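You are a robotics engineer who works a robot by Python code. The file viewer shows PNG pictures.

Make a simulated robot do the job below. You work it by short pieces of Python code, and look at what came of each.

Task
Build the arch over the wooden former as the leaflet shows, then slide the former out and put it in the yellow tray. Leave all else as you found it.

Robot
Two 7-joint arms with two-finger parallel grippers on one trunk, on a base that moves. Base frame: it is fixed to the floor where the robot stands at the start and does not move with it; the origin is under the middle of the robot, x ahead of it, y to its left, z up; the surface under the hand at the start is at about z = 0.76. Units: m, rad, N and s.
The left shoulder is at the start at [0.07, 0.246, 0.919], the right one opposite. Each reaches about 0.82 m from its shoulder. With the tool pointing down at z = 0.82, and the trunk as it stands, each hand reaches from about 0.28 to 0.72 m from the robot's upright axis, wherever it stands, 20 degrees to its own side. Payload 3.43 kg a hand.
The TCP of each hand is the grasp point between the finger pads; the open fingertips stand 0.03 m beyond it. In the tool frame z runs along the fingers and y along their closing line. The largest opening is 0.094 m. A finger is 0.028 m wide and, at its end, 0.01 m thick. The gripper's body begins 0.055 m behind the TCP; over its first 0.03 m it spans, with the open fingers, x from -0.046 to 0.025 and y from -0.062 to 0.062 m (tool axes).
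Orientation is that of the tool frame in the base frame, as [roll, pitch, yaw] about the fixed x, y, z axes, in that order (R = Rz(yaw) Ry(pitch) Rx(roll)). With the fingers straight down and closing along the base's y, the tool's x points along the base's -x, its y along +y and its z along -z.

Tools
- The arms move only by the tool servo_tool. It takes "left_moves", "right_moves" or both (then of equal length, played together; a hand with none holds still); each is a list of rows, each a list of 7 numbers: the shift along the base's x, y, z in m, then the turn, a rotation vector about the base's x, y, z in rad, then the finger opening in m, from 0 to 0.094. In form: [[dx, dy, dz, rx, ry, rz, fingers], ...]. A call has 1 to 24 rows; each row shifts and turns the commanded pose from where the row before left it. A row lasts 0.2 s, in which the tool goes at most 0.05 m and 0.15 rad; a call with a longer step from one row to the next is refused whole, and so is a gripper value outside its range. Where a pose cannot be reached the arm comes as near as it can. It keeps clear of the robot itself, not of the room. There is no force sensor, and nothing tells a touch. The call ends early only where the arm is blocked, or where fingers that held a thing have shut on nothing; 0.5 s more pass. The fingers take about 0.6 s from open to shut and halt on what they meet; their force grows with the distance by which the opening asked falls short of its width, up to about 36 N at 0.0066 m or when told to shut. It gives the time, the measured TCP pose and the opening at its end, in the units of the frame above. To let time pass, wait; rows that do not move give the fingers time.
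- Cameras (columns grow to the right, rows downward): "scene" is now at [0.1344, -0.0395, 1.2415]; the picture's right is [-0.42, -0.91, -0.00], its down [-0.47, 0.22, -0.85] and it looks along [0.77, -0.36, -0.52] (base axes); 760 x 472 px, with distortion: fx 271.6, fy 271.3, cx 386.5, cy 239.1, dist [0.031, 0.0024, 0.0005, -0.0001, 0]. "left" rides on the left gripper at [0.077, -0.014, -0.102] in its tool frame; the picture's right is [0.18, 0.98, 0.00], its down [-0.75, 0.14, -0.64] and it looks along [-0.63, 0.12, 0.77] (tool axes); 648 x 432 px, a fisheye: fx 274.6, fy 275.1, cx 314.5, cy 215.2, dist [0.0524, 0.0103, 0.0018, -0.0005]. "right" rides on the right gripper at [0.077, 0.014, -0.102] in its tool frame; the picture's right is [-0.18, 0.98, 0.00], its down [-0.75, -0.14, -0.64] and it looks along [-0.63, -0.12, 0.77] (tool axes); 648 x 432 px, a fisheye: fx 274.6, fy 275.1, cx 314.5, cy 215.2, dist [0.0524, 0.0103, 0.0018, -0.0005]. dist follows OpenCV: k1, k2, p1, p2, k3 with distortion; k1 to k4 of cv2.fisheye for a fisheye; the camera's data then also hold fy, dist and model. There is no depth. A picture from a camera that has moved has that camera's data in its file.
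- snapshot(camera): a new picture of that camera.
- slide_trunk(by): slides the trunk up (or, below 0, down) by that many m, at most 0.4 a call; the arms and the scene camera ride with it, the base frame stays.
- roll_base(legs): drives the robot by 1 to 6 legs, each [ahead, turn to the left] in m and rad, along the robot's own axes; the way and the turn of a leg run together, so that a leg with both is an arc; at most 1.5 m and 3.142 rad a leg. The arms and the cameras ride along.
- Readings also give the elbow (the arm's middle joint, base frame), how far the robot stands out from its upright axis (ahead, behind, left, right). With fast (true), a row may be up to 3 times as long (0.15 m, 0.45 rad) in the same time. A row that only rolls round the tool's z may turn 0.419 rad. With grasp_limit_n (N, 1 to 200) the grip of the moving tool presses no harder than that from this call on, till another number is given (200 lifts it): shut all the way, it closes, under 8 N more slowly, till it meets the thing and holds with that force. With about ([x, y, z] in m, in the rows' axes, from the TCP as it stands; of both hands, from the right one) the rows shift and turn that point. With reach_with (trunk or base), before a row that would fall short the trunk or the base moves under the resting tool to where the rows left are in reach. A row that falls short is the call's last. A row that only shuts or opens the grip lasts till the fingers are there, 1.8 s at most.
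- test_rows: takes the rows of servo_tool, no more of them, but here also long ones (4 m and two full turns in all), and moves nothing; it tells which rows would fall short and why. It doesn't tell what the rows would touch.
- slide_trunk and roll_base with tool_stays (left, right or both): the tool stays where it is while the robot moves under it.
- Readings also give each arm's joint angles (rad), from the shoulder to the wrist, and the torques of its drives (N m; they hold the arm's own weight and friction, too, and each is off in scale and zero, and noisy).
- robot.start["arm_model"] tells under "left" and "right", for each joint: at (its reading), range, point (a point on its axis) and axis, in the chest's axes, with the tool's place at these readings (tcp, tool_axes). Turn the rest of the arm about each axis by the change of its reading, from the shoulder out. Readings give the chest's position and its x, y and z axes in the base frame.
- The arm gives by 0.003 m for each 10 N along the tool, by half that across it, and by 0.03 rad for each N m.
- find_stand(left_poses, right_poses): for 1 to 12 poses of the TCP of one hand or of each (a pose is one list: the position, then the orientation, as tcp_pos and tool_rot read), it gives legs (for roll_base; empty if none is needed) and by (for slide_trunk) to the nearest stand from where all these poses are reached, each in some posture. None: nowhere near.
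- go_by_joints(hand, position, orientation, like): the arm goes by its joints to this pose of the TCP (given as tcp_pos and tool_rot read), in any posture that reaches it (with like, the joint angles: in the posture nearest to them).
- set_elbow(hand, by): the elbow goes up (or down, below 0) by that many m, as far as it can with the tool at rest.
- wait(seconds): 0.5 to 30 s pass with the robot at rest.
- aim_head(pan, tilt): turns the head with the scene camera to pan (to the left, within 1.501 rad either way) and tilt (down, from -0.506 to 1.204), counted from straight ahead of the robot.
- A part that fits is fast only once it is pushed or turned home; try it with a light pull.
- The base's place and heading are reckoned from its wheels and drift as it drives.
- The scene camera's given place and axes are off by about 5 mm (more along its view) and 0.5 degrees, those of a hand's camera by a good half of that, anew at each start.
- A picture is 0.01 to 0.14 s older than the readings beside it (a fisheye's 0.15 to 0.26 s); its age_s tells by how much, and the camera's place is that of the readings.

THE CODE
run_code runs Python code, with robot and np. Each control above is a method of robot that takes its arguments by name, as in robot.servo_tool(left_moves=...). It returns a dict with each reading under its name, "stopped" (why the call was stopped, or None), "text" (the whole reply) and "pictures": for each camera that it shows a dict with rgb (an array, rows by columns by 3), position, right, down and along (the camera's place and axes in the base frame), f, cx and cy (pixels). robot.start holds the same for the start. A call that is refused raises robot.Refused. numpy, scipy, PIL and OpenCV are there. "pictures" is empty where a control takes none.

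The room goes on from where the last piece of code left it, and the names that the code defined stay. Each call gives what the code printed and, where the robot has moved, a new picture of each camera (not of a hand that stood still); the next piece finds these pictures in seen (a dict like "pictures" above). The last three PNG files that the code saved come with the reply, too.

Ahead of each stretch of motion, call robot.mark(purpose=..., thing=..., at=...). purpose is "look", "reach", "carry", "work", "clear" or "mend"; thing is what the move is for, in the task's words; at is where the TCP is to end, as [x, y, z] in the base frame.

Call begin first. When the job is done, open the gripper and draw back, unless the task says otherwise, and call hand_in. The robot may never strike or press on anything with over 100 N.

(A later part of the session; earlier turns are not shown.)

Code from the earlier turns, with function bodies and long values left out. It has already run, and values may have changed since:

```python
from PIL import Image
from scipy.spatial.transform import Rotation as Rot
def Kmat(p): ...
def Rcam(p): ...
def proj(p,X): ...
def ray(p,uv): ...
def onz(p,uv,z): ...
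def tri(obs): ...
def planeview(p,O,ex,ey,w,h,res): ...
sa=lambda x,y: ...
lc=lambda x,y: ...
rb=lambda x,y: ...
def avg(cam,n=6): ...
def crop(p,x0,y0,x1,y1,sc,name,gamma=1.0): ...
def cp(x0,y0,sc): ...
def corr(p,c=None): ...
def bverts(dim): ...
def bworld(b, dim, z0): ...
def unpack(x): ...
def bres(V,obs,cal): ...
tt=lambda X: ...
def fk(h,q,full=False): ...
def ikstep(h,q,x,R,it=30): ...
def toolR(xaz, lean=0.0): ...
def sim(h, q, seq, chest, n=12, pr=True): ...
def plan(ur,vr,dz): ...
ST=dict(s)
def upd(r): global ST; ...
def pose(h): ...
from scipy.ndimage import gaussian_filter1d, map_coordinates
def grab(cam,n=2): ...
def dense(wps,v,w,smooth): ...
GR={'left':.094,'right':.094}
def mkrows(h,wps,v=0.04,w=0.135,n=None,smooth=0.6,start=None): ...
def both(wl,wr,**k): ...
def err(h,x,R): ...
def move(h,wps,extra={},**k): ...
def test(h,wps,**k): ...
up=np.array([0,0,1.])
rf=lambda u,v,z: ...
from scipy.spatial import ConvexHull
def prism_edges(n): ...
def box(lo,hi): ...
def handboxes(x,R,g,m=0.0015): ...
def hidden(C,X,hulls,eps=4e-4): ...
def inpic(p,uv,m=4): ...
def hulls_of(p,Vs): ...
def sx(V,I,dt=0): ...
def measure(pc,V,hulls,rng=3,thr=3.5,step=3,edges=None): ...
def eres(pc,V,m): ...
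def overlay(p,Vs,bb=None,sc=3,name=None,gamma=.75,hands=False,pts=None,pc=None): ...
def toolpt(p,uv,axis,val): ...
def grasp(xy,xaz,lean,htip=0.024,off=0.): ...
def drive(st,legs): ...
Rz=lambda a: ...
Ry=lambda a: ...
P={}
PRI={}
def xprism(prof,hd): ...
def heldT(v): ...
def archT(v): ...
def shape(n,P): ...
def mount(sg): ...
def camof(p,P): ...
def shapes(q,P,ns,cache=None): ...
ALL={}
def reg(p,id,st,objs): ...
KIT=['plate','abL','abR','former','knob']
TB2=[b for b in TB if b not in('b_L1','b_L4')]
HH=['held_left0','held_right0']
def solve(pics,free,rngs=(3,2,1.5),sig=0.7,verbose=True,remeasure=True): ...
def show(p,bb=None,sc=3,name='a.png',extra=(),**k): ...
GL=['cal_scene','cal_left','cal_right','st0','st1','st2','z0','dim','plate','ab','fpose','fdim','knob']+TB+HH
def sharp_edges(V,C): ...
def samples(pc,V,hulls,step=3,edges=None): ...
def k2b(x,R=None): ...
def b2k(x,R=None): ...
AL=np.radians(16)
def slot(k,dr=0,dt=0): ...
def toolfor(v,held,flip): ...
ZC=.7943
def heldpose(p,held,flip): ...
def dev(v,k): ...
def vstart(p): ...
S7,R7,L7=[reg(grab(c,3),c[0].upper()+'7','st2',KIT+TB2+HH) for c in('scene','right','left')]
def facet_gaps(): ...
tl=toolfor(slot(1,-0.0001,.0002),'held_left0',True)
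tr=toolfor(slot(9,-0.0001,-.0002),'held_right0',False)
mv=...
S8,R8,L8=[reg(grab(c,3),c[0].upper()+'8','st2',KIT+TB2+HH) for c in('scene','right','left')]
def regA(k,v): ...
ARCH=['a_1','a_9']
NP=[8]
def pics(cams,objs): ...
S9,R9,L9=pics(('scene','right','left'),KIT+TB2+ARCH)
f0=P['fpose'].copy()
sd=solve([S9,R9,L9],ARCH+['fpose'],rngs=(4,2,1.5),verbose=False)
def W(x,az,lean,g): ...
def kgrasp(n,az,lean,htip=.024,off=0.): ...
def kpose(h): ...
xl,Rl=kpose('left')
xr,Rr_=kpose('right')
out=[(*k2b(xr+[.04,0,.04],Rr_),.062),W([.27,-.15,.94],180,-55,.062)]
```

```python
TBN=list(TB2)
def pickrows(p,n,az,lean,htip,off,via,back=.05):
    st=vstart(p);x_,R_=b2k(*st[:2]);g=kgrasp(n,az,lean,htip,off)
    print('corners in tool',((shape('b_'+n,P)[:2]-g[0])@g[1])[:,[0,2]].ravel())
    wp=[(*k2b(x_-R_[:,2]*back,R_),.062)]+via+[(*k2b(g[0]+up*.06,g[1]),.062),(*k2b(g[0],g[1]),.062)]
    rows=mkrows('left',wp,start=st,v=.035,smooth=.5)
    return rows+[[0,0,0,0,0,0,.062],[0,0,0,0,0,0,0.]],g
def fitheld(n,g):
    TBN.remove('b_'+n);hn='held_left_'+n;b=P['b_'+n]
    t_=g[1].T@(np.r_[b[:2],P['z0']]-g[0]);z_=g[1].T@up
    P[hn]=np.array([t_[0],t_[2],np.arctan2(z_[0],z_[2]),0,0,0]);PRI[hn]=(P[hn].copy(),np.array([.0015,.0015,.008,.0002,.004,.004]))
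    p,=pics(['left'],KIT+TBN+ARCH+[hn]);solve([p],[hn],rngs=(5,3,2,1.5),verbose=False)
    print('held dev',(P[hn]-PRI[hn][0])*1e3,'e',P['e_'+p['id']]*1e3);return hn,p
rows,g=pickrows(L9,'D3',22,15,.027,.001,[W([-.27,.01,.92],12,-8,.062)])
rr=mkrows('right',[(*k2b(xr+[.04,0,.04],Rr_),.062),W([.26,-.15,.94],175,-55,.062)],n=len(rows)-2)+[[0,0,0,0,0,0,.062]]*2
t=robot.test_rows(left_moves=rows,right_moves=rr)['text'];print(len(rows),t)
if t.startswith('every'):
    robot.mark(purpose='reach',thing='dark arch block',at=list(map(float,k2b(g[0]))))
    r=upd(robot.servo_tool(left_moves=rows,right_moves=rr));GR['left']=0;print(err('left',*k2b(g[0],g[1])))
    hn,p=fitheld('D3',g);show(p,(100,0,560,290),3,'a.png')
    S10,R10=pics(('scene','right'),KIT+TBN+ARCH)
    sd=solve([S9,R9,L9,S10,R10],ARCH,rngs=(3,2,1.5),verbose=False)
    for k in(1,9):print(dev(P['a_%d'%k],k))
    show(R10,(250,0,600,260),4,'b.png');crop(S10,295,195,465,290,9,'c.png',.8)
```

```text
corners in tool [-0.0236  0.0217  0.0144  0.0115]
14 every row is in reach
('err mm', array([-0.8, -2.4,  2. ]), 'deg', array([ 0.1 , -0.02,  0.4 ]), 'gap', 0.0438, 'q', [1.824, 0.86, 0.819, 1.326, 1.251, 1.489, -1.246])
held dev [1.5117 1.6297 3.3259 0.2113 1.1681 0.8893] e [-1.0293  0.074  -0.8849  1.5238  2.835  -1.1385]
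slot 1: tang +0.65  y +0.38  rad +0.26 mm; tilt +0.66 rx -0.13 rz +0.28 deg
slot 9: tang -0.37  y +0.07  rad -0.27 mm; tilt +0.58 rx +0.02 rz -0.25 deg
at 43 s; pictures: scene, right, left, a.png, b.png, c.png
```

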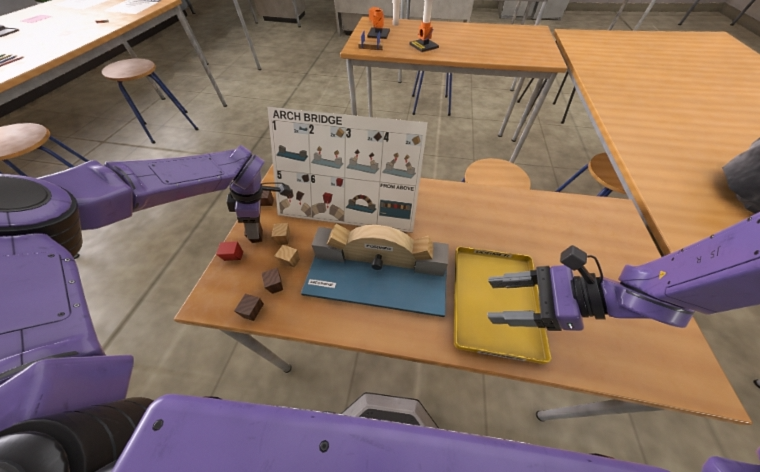

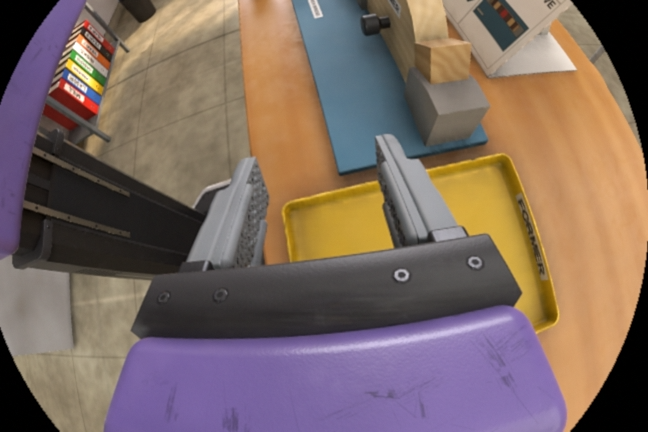

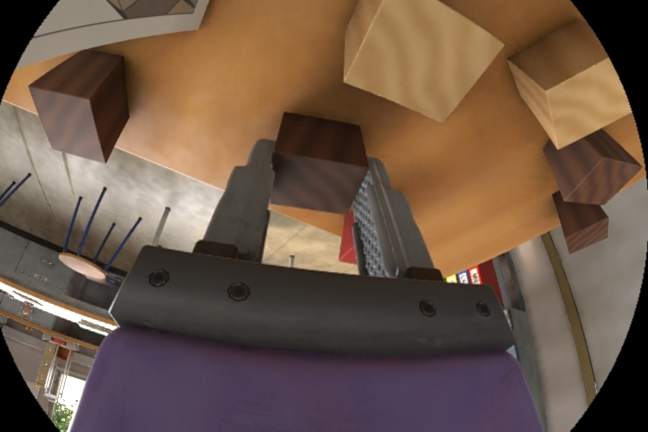

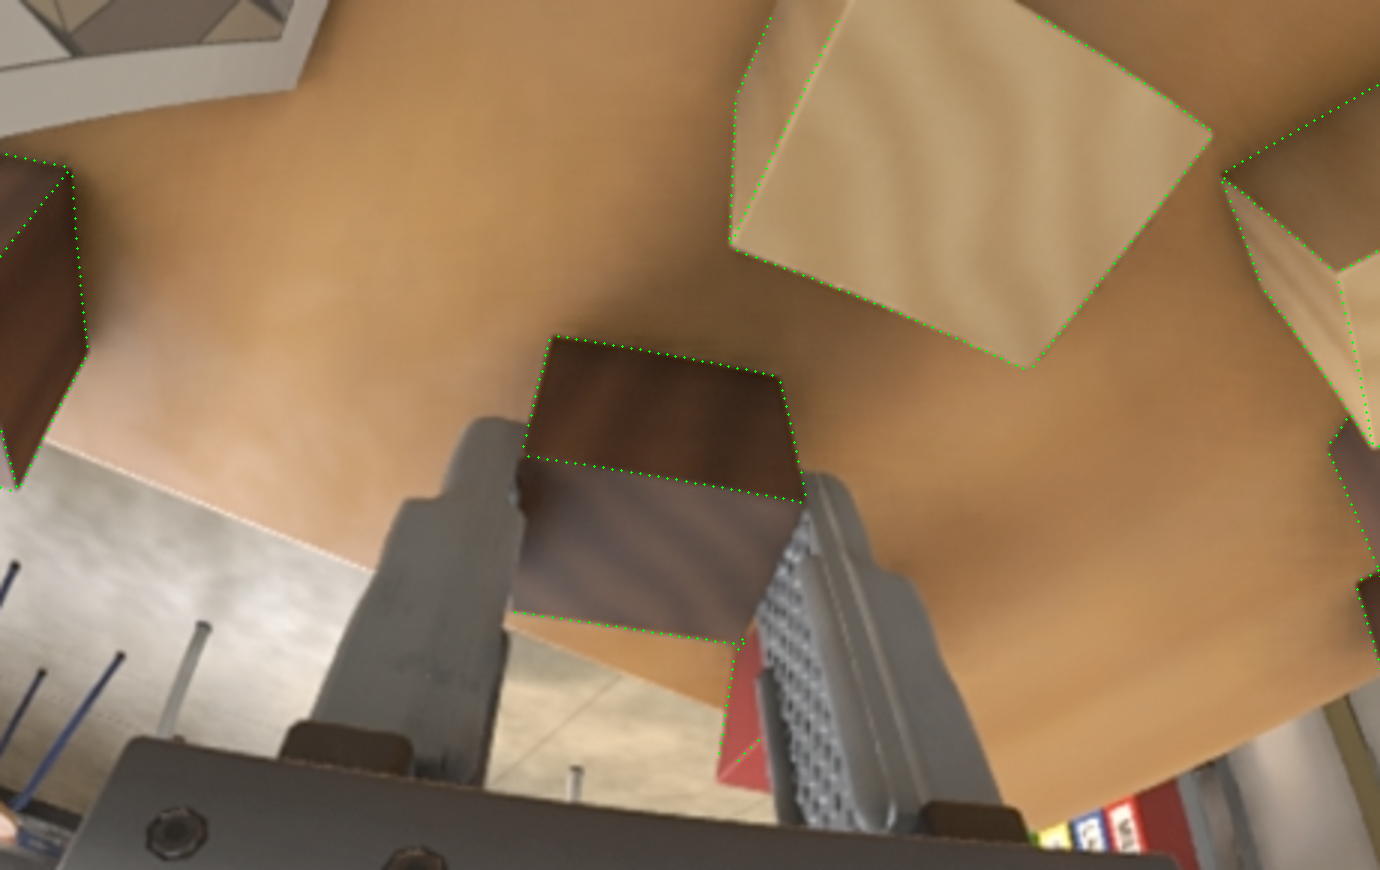

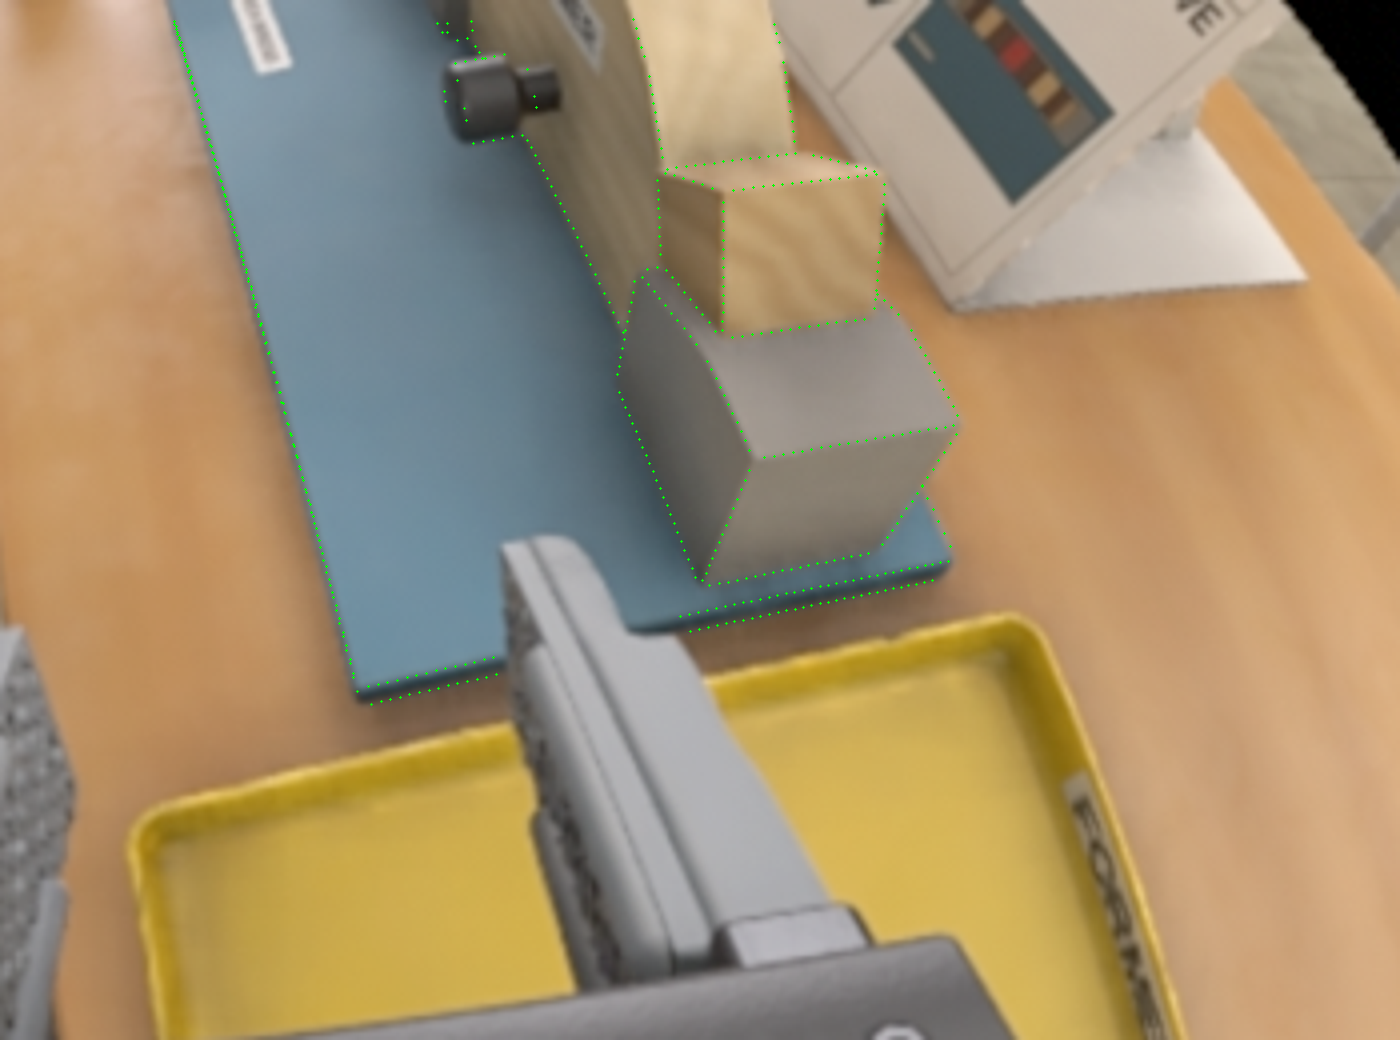

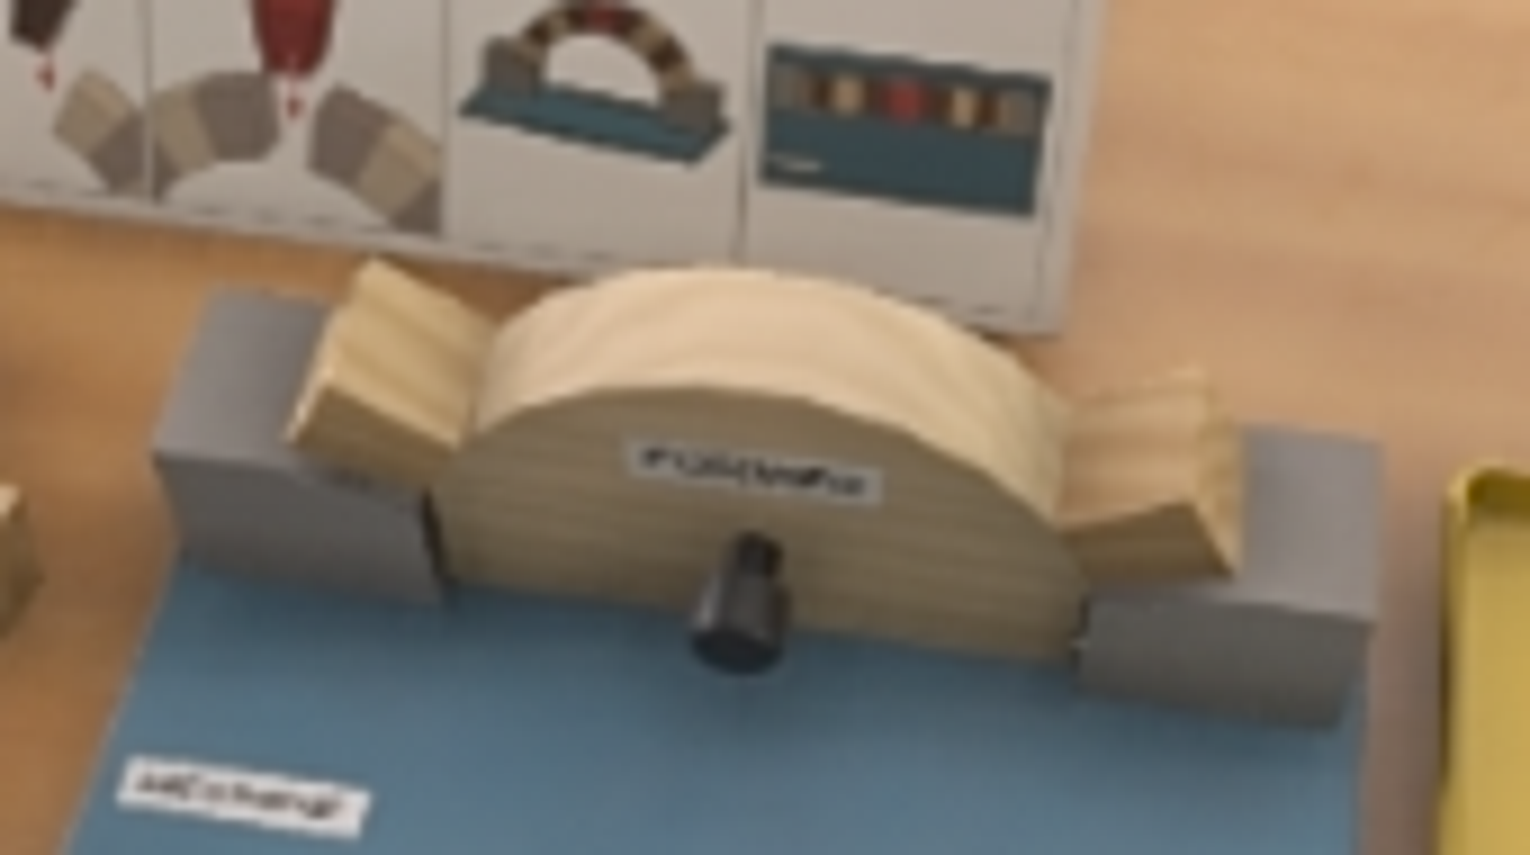

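```python
LEAF=np.array([[x,y,z] for x in(-.344,.09) for y,z in((.109,.761),(.259,1.025),(.266,1.022),(.116,.761))])
def epts(V,n=9):
    t=np.linspace(0,1,n)[:,None];return np.concatenate([V[a]*(1-t)+V[b]*t for a,b in prism_edges(len(V)//2)])
def clearance(h,rows,st,objs,held=None,g0=None,skip=(0,0)):
    x_,R_=np.array(st[0]),st[1];obs={n:shape(n,P) for n in objs};obs['leaflet']=LEAF
    E={n:ConvexHull(V).equations for n,V in obs.items()};Q={n:epts(V,40 if n=='leaflet' else 7) for n,V in obs.items()};out=[]
    for i,row in enumerate(rows):
        best=(9,'')
        for _ in range(2):
            x_=x_+np.array(row[:3])/2;R_=Rot.from_rotvec(np.array(row[3:6])/2).as_matrix()@R_;xk,Rk=b2k(x_,R_)
            parts=handboxes(xk,Rk,max(row[6],g0 or .044),0)+[box([.065,-.035,-.14],[.11,.035,-.09])@Rk.T+xk,box([-.045,-.045,-.24],[.045,.045,-.11])@Rk.T+xk]
            if held is not None:parts.append((shape(held,P) if isinstance(held,str) else held)@Rk.T+xk)
            for j,V in enumerate(parts):
                e=ConvexHull(V).equations;q=epts(V)
                for n in obs:
                    d=min((q@E[n][:,:3].T+E[n][:,3]).max(1).min(),(Q[n]@e[:,:3].T+e[:,3]).max(1).min())
                    if d<best[0]:best=(d,n+'/'+['f','f','body','cam','wrist','held'][j])
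        out.append(best)
    print('clear:',' '.join('%.0f(%s)'%(d*1e3,n) for d,n in out));return np.array([d for d,n in out])
def carry(p,hn,k,via,thing,dr=.009,dt=.007,flip=True):
    st=vstart(p);x_,R_=b2k(*st[:2]);sg=np.sign(5-k)
    t1=toolfor(slot(k,dr*4.5,dt*sg*4.5),hn,flip);t2=toolfor(slot(k,dr,dt*sg),hn,flip)
    wp=[(*k2b(x_+up*.08,R_),0)]+via+[(*k2b(*t1),0),(*k2b(*t2),0)]
    rows=mkrows('left',wp,start=st,v=.035,smooth=.5)
    c=clearance('left',rows,st,KIT+TBN+ARCH,hn);t=robot.test_rows(left_moves=rows)['text'];print(len(rows),t)
    if not t.startswith('every') or c[:-2].min()<.012: print('NOT MOVED');return p
    robot.mark(purpose='carry',thing=thing,at=list(map(float,k2b(toolfor(slot(k),hn,flip)[0]))))
    upd(robot.servo_tool(left_moves=rows));print(err('left',*k2b(*t2)))
    return check(hn,k,flip)
HP={}
def check(hn,k,flip=True):
    p,=pics(['left'],KIT+TBN+ARCH+[hn]);h0=P[hn].copy()
    solve([p],[],rngs=(4,2),verbose=False);solve([p],[hn],rngs=(2,1.5),verbose=False)
    print('held change',np.round((P[hn]-h0)*1e3,1),'e',np.round(P['e_'+p['id']]*1e3,1));print(dev(heldpose(p,hn,flip),k));print('torques',ST['left_joint torques'])
    show(p,(190,0,450,280),5,'a.png');return p
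p=carry(p,hn,2,[W([-.24,.01,.96],10,-12,0)],'dark arch block')
```

```text
clear: 17(b_K/held) 18(b_K/held) 22(b_K/held) 44(b_K/held) 58(b_L3/held) 64(b_L3/held) 58(abL/held) 56(abL/held) 41(a_1/held) 19(a_1/held) 19(a_1/held) 15(a_1/held) 7(a_1/held)
13 every row is in reach
('err mm', array([ 0.1, -1.9, -2.3]), 'deg', array([-0.15, -0.12, -0.34]), 'gap', 0.0438, 'q', [1.803, 0.983, 1.157, 1.723, 1.864, 1.211, -1.456])
held change [ 0.2 -0.3  5.9 -0.1 -1.  -0. ] e [-0.6 -0.9 -0.6 -0.7  2.1 -0.9]
slot 2: tang +7.17  y -0.42  rad +7.41 mm; tilt -0.47 rx -0.19 rz -0.39 deg
torques [13.18, -2.46, 11.89, -0.45, 0.61, -0.13, -0.25]
at 46 s; pictures: scene, left, a.png
```

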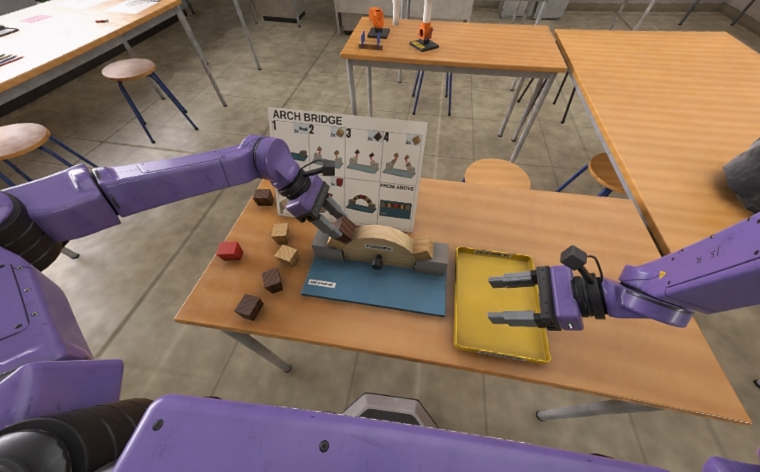

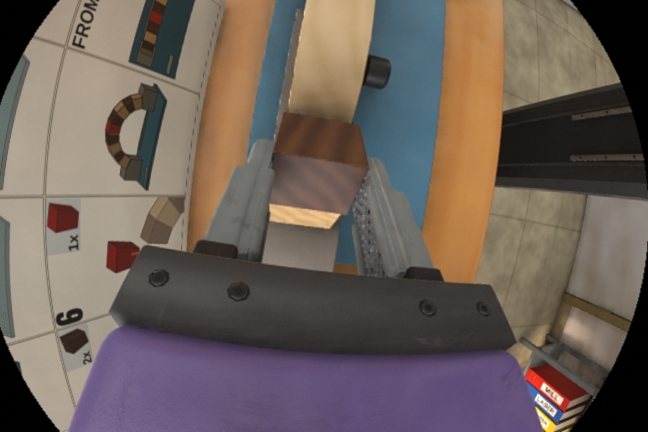

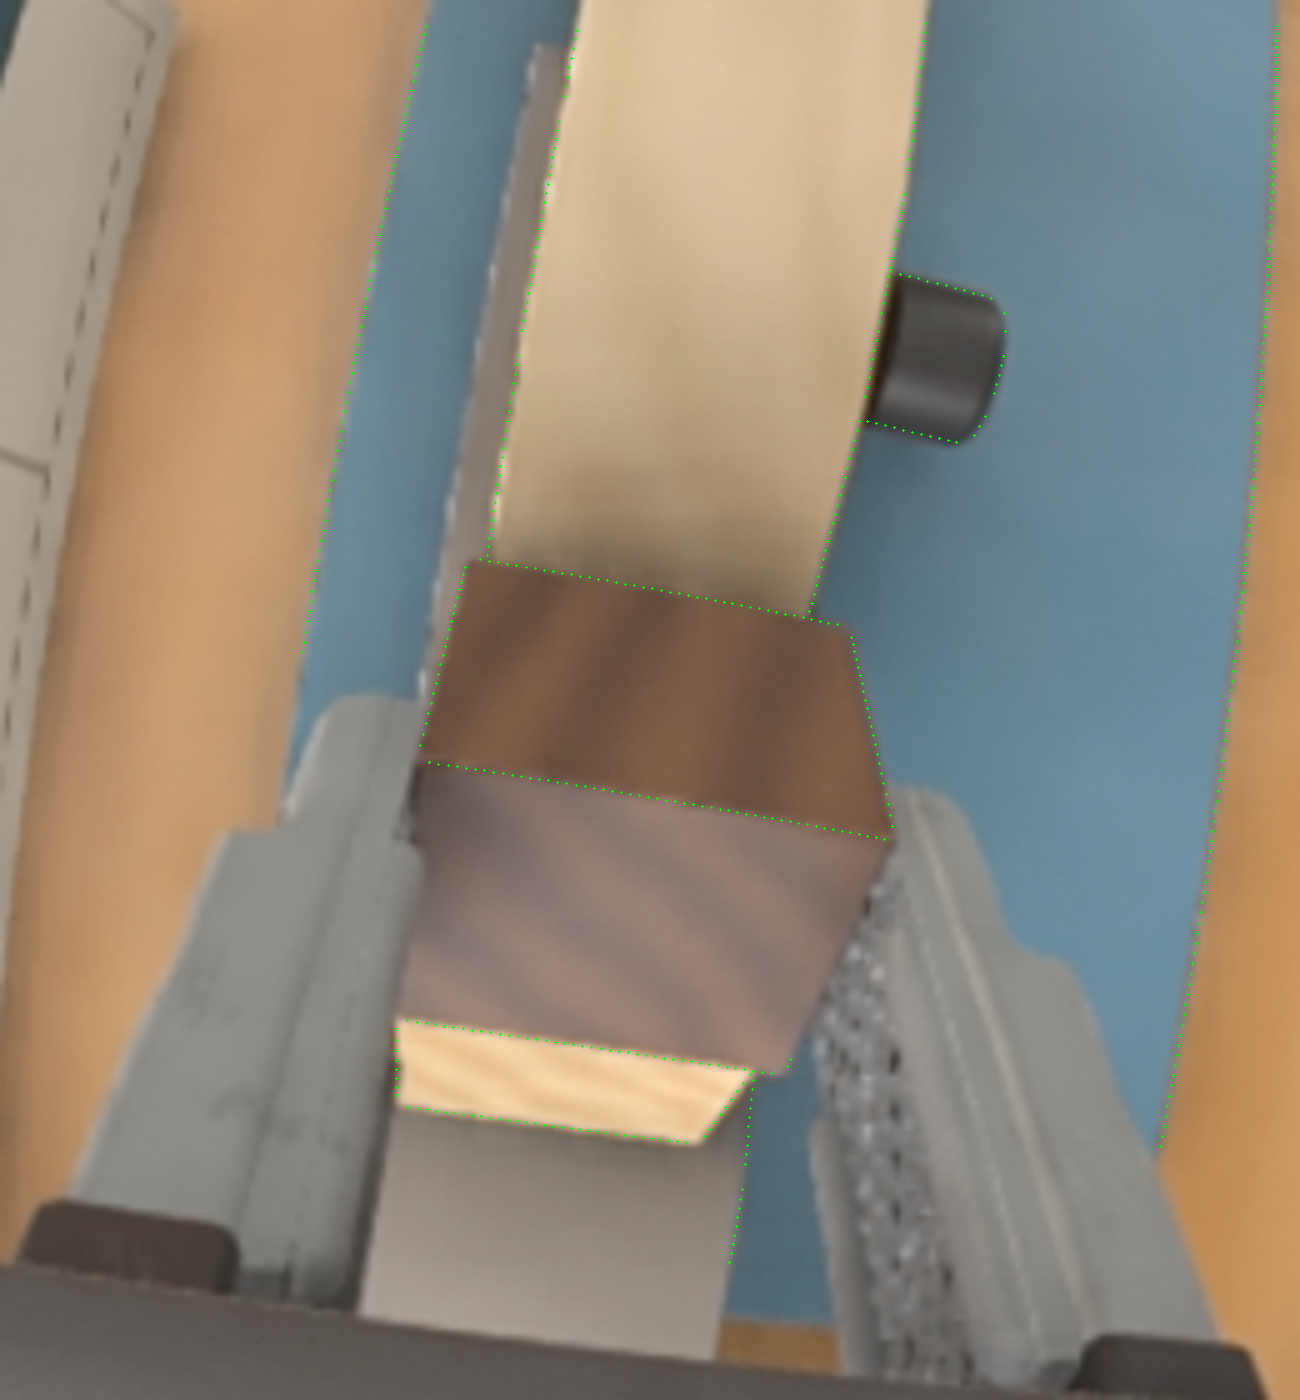

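```python
def seat(p,hn,k,dr,dt,n=3,flip=True,dy=0.,dtilt=0.):
    v=slot(k,dr,dt);v[1]=dy;v[3]+=dtilt;t=toolfor(v,hn,flip)
    upd(robot.servo_tool(left_moves=mkrows('left',[(*k2b(*t),0)],n=n,start=vstart(p))));print(err('left',*k2b(*t)))
    return check(hn,k,flip)
p=seat(p,hn,2,0.0,0.0009)
```

```text
('err mm', array([-2.1, -0.7,  0.6]), 'deg', array([0.23, 0.12, 0.12]), 'gap', 0.0438, 'q', [1.792, 0.977, 1.15, 1.726, 1.85, 1.182, -1.433])
held change [ 0.2 -0.9 -3.2 -0.1  0.3 -0.1] e [ 1.2  0.1 -0.8 -0.7  1.5 -1.1]
slot 2: tang +2.18  y +0.85  rad +1.39 mm; tilt +0.43 rx +0.18 rz +0.17 deg
torques [13.37, -0.68, 11.52, -0.36, 0.58, -0.14, -0.29]
at 47 s; pictures: scene, left, a.png
```

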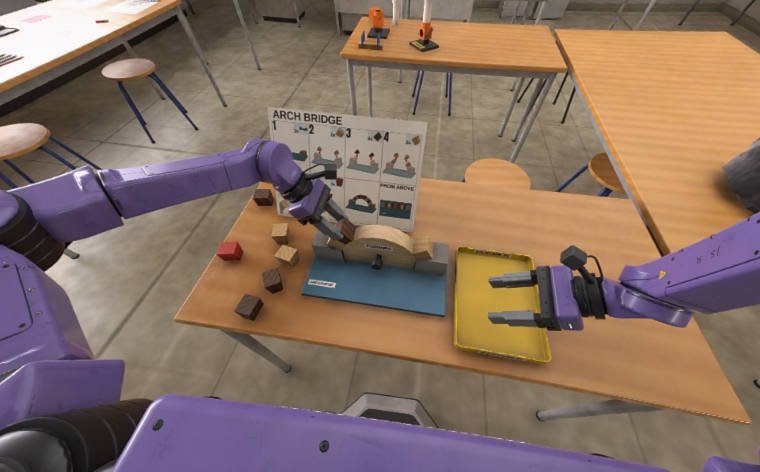

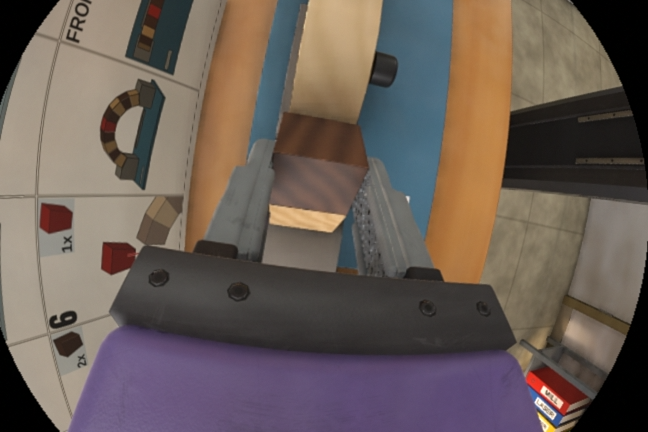

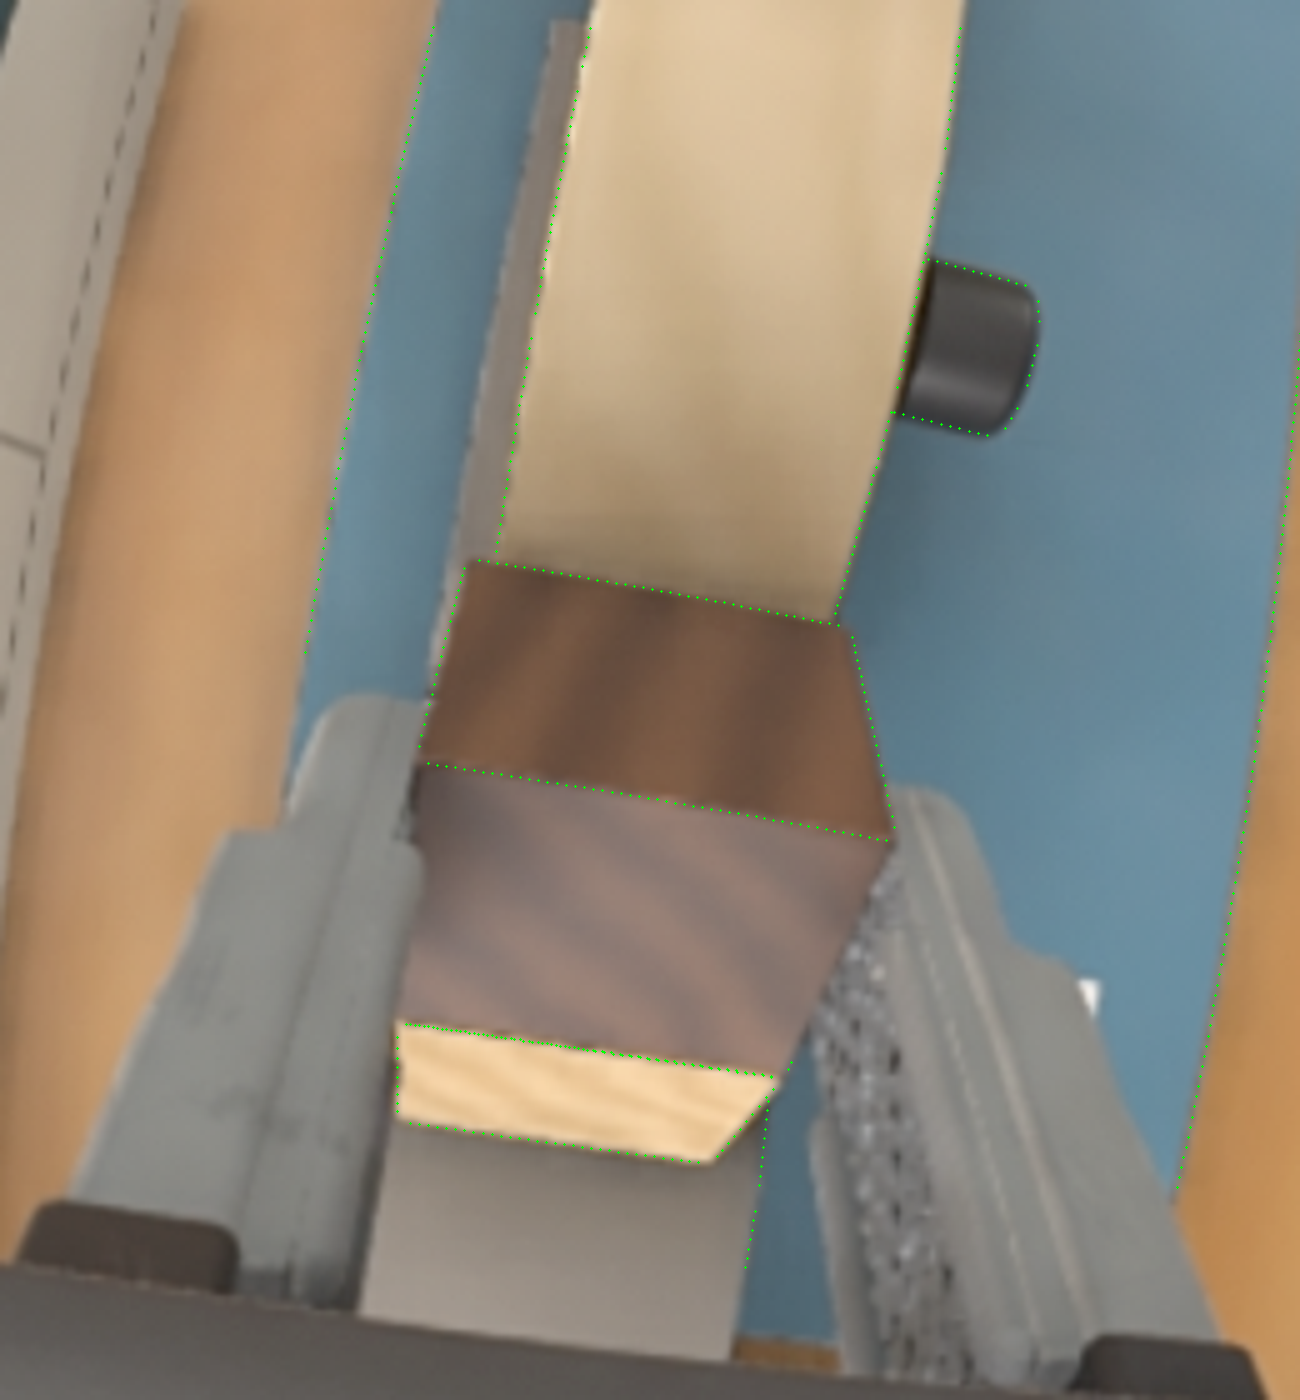

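```python
def polstats(pl):
    o=[]
    for p_ in pl:
        if 'M' not in p_: continue
        q=camof(p_,P);Vs=shapes(q,P,p_['M']);gray=p_['rgb'].astype(float).mean(2)
        for n,m in p_['M'].items():
            e=((m['q']-proj(q,sx(Vs[n],m['I'])))*m['n']).sum(1)
            a,b=[map_coordinates(gray,[(m['q']+s_*m['n'])[:,1],(m['q']+s_*m['n'])[:,0]],order=1,mode='nearest') for s_ in(2.5,-2.5)]
            c=np.log((a+1)/(b+1));o+=list(np.c_[np.abs(c),e*np.sign(c)])
    o=np.array(o)
    return [(lo,np.median(o[(o[:,0]>=lo)&(o[:,0]<hi),1]).round(2),int(((o[:,0]>=lo)&(o[:,0]<hi)).sum())) for lo,hi in((0,.2),(.2,.4),(.4,.7),(.7,3))]
for c in('scene','left','right'):print(c,polstats([q for q in ALL.values() if q['cam']==c]))
pg=[q for q in ALL.values() if hn in q['objs']]
x_,R_,_=camof(pg[0],P)['hands']['left'];b=P['b_D3'];print('held from table',R_.T@(np.r_[b[:2],P['z0']]-x_),'now',P[hn])
sd=solve(list(ALL.values()),GL+ARCH+[hn],rngs=(1.5,))
for k in('cal_left','cal_right','st2','dim','ab','fpose','fdim',hn):print(k,P[k]*1e3,'+-',np.round(sd[k]*1e3,1))
print(facet_gaps())
for k in(1,9):print(dev(P['a_%d'%k],k))
print(dev(heldpose(pg[1],hn,True),2));print(dev(heldpose(p,hn,True),2))
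```

```text
scene [(0, np.float64(0.04), 1636), (0.2, np.float64(0.08), 1167), (0.4, np.float64(-0.01), 819), (0.7, np.float64(-0.05), 738)]
left [(0, np.float64(0.0), 1651), (0.2, np.float64(-0.01), 918), (0.4, np.float64(-0.01), 1623), (0.7, np.float64(-0.05), 934)]
right [(0, np.float64(0.03), 1545), (0.2, np.float64(-0.01), 959), (0.4, np.float64(-0.03), 1413), (0.7, np.float64(-0.1), 668)]
held from table [ 0.0076 -0.0009  0.0578] now [ 0.008   0.0567 -2.8737  0.0001  0.0005  0.0008]
rng 1.5 n 14066 med 0.132
cal_left [-0.9792 -0.396   5.7917 -1.1301  2.7028  1.0074] +- [0.2 0.3 0.5 0.8 0.7 0.8]
cal_right [-2.4169  2.0651  2.4155  0.1232  2.9732  3.9056] +- [0.2 0.4 0.6 0.9 0.8 0.9]
st2 [ 712.0164 -336.0809 -138.8331] +- [0.3 0.2 0.8]
dim [44.7185 39.2206 27.3486 41.0916] +- [0.  0.1 0.1 0.1]
ab [ 95.4107 171.9807 825.5551 138.3631 839.5906  29.8661] +- [0.2 0.2 0.5 1.2 0.5 0.1]
fpose [-0.0296  0.028  -0.9594] +- [0.2 0.1 0.6]
fdim [ 19.989   99.3002 794.6133 278.7388] +- [0.  0.4 0.7 3.3]
held_left_D3 [    7.3007    58.0949 -2873.7218     0.0829     0.1166     0.8387] +- [0.4 0.5 2.1 0.1 2.8 2.5]
(array([-0.68, -0.62, -0.57, -0.55, -0.55, -0.57, -0.62, -0.69, -0.77]), 'skewback', array([0.24, 0.32]))
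slot 1: tang +0.77  y +0.38  rad +0.23 mm; tilt +0.46 rx -0.09 rz +0.27 deg
slot 9: tang -0.51  y +0.08  rad -0.28 mm; tilt +0.52 rx +0.04 rz -0.25 deg
slot 2: tang +7.19  y -0.50  rad +7.31 mm; tilt -0.33 rx -0.17 rz -0.37 deg
slot 2: tang +1.68  y +0.68  rad +0.58 mm; tilt +0.38 rx +0.19 rz +0.17 deg
at 47 s; pictures: none, as the robot has not moved
```

```python
CMD={}
def apply(st,rows):
    x_,R_=np.array(st[0]),st[1]
    for w in rows:x_=x_+w[:3];R_=Rot.from_rotvec(w[3:6]).as_matrix()@R_
    return x_,R_
def servo(h,rows,**k):
    r=upd(robot.servo_tool(**{h+'_moves':rows},**k));CMD[h]=apply(CMD[h],rows);GR[h]=rows[-1][6]
    extra=[l for l in r['text'].split('\n') if 'short' in l or 'block' in l]
    if extra:print(extra)
    return r
def fuse(p,gain=.3):
    h=p['cam'];x_,R_=k2b(*camof(p,P)['hands'][h][:2]);c,Rc=CMD[h];rv=Rot.from_matrix(R_@Rc.T).as_rotvec()
    print('seen - commanded (kit axes)',np.round((x_-c)@Rz(P['st2'][2])*1e3,1),np.round(np.degrees(rv@Rz(P['st2'][2])),2))
    CMD[h]=(c+gain*(x_-c),Rot.from_rotvec(gain*rv).as_matrix()@Rc)
CMD['left']=k2b(*camof(p,P)['hands']['left'][:2])
def cst(h): return (*CMD[h],GR[h])
def check(hn,k,flip=True,gain=.3):
    p,=pics(['left'],KIT+TBN+ARCH+[hn]);h0=P[hn].copy()
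    solve([p],[],rngs=(4,2),verbose=False);solve([p],[hn],rngs=(2,1.5),verbose=False)
    print('held change (not used)',np.round((P[hn]-h0)*1e3,1),'e',np.round(P['e_'+p['id']]*1e3,1));P[hn]=h0
    print(dev(heldpose(p,hn,flip),k));print('torques',ST['left_joint torques']);fuse(p,gain)
    show(p,(190,0,450,280),4,'a.png');return p
def seat(hn,k,dr,dt,n=3,flip=True,dy=0.,dtilt=0.):
    v=slot(k,dr,dt);v[1]=dy;v[3]+=dtilt;t=toolfor(v,hn,flip)
    servo('left',mkrows('left',[(*k2b(*t),0)],n=n,start=cst('left')))
    return check(hn,k,flip)
p=seat(hn,2,-0.0004,0.0009,n=1,dy=.0002,dtilt=.003)
```

```text
held change (not used) [ 0.1 -0.3  1.9 -0.1 -0.4 -0.5] e [ 0.7 -0.2 -1.  -0.2  0.9 -0.8]
slot 2: tang +0.80  y +0.69  rad +0.36 mm; tilt +0.34 rx +0.19 rz +0.17 deg
torques [12.3, -1.54, 10.92, -0.54, 0.35, -0.23, -0.3]
seen - commanded (kit axes) [-0.5  0.2  0.5] [0.19 0.17 0.17]
at 48 s; pictures: scene, a.png
```

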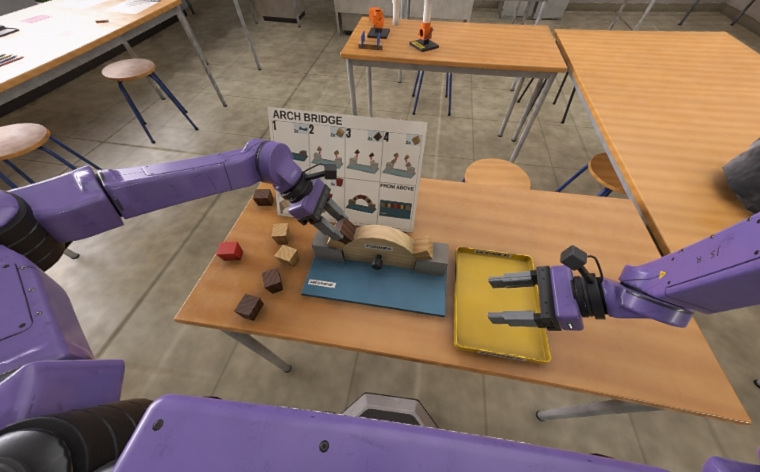

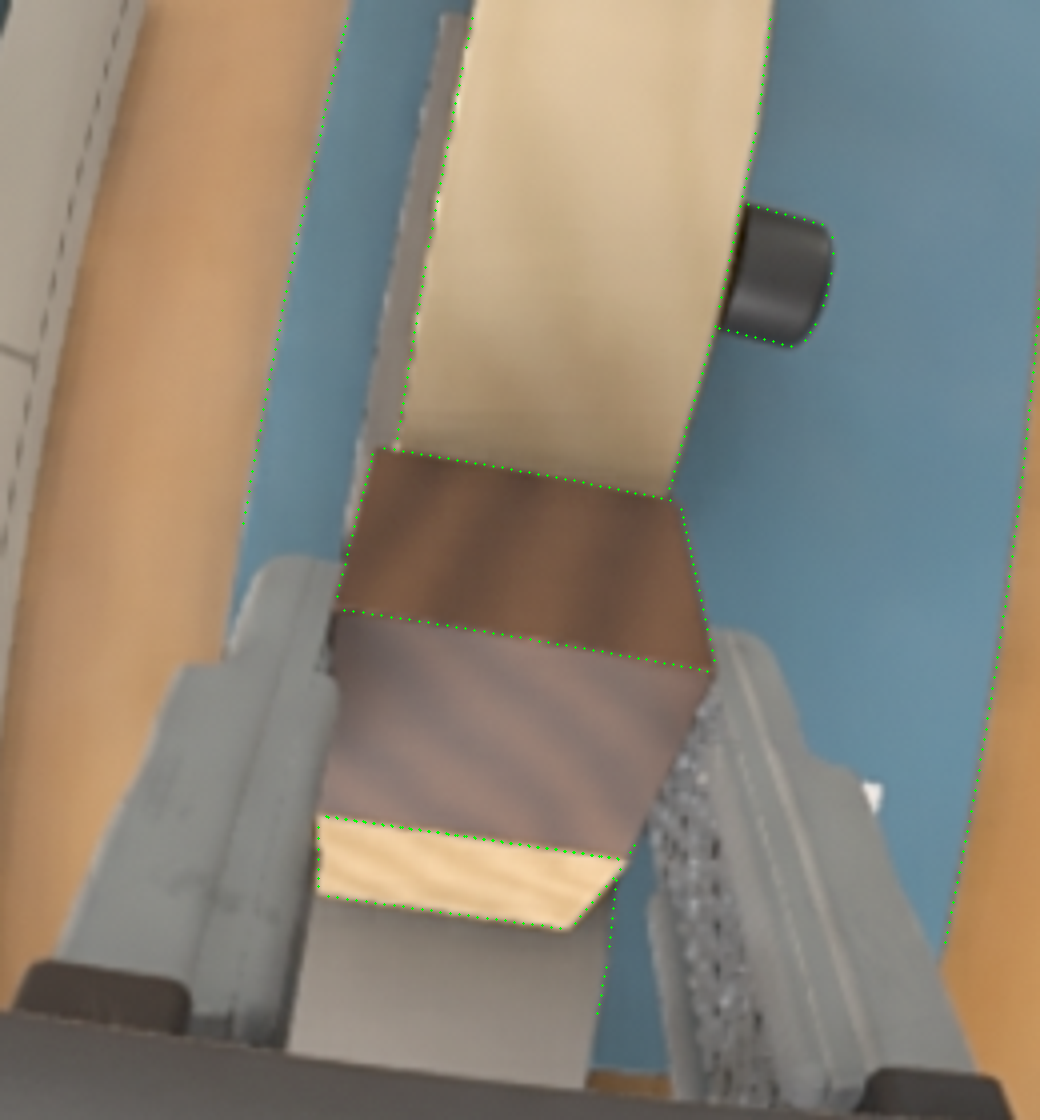

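```python
def release(p,hn,k,thing,flip=True,cams=('left','scene','right')):
    regA(k,heldpose(p,hn,flip));ARCH.append('a_%d'%k)
    robot.mark(purpose='clear',thing=thing,at=list(map(float,pose('left')[0])))
    servo('left',[[0,0,0,0,0,0,.062]]);print('torques',ST['left_joint torques'],ST['left_finger_gap'])
    ps=pics(cams,KIT+TBN+ARCH);solve(ps,['a_%d'%k],rngs=(4,2,1.5),verbose=False);print(dev(P['a_%d'%k],k));fuse(ps[0])
    show(ps[0],(190,0,450,280),4,'a.png');crop(ps[1],295,185,465,280,8,'b.png',.8);return ps[0]
p=release(p,hn,2,'dark arch block')
def pickrows(n,az,lean,htip,off,via,back=.05,pre=None):
    st=cst('left');x_,R_=b2k(*st[:2]);g=kgrasp(n,az,lean,htip,off)
    print('corners in tool',((shape('b_'+n,P)[:2]-g[0])@g[1])[:,[0,2]].ravel())
    wp=[(*k2b(x_-R_[:,2]*back,R_),.062)]+via+[(*k2b(g[0]+(up*.06 if pre is None else pre),g[1]),.062),(*k2b(g[0],g[1]),.062)]
    rows=mkrows('left',wp,start=st,v=.04,w=.14,smooth=.5)
    clearance('left',rows,st,KIT+TBN+ARCH)
    rows+=[[0,0,0,0,0,0,.062],[0,0,0,0,0,0,0.]]
    print(len(rows),robot.test_rows(left_moves=rows if len(rows)<=24 else mkrows('left',wp,start=st,n=24,smooth=.5))['text'])
    return rows,g
rows,g=pickrows('D4',101,-22,.0275,-.001,[W([-.32,.03,.95],55,-22,.062)],pre=np.array([-.003,-.03,.06]))
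```

```text
torques [13.85, -2.16, 11.01, -0.05, 0.43, 0.03, -0.27] 0.0621
slot 2: tang +0.37  y +0.52  rad -0.65 mm; tilt -0.70 rx -0.02 rz +0.26 deg
seen - commanded (kit axes) [-0.5  0.3 -1.3] [-0.34 -0.11  0.12]
corners in tool [ 0.0242  0.0251 -0.0122  0.0104]
clear: 8(a_2/f) 20(a_2/f) 36(a_1/f) 51(a_1/f) 59(a_2/f) 62(a_2/f) 76(a_2/f) 80(leaflet/f) 69(leaflet/f) 68(leaflet/f) 63(leaflet/f) 52(leaflet/f) 38(leaflet/f) 18(leaflet/f) 13(leaflet/f) 7(b_D4/f) 8(b_D4/f)
19 every row is in reach
at 48 s; pictures: scene, left, a.png, b.png
```

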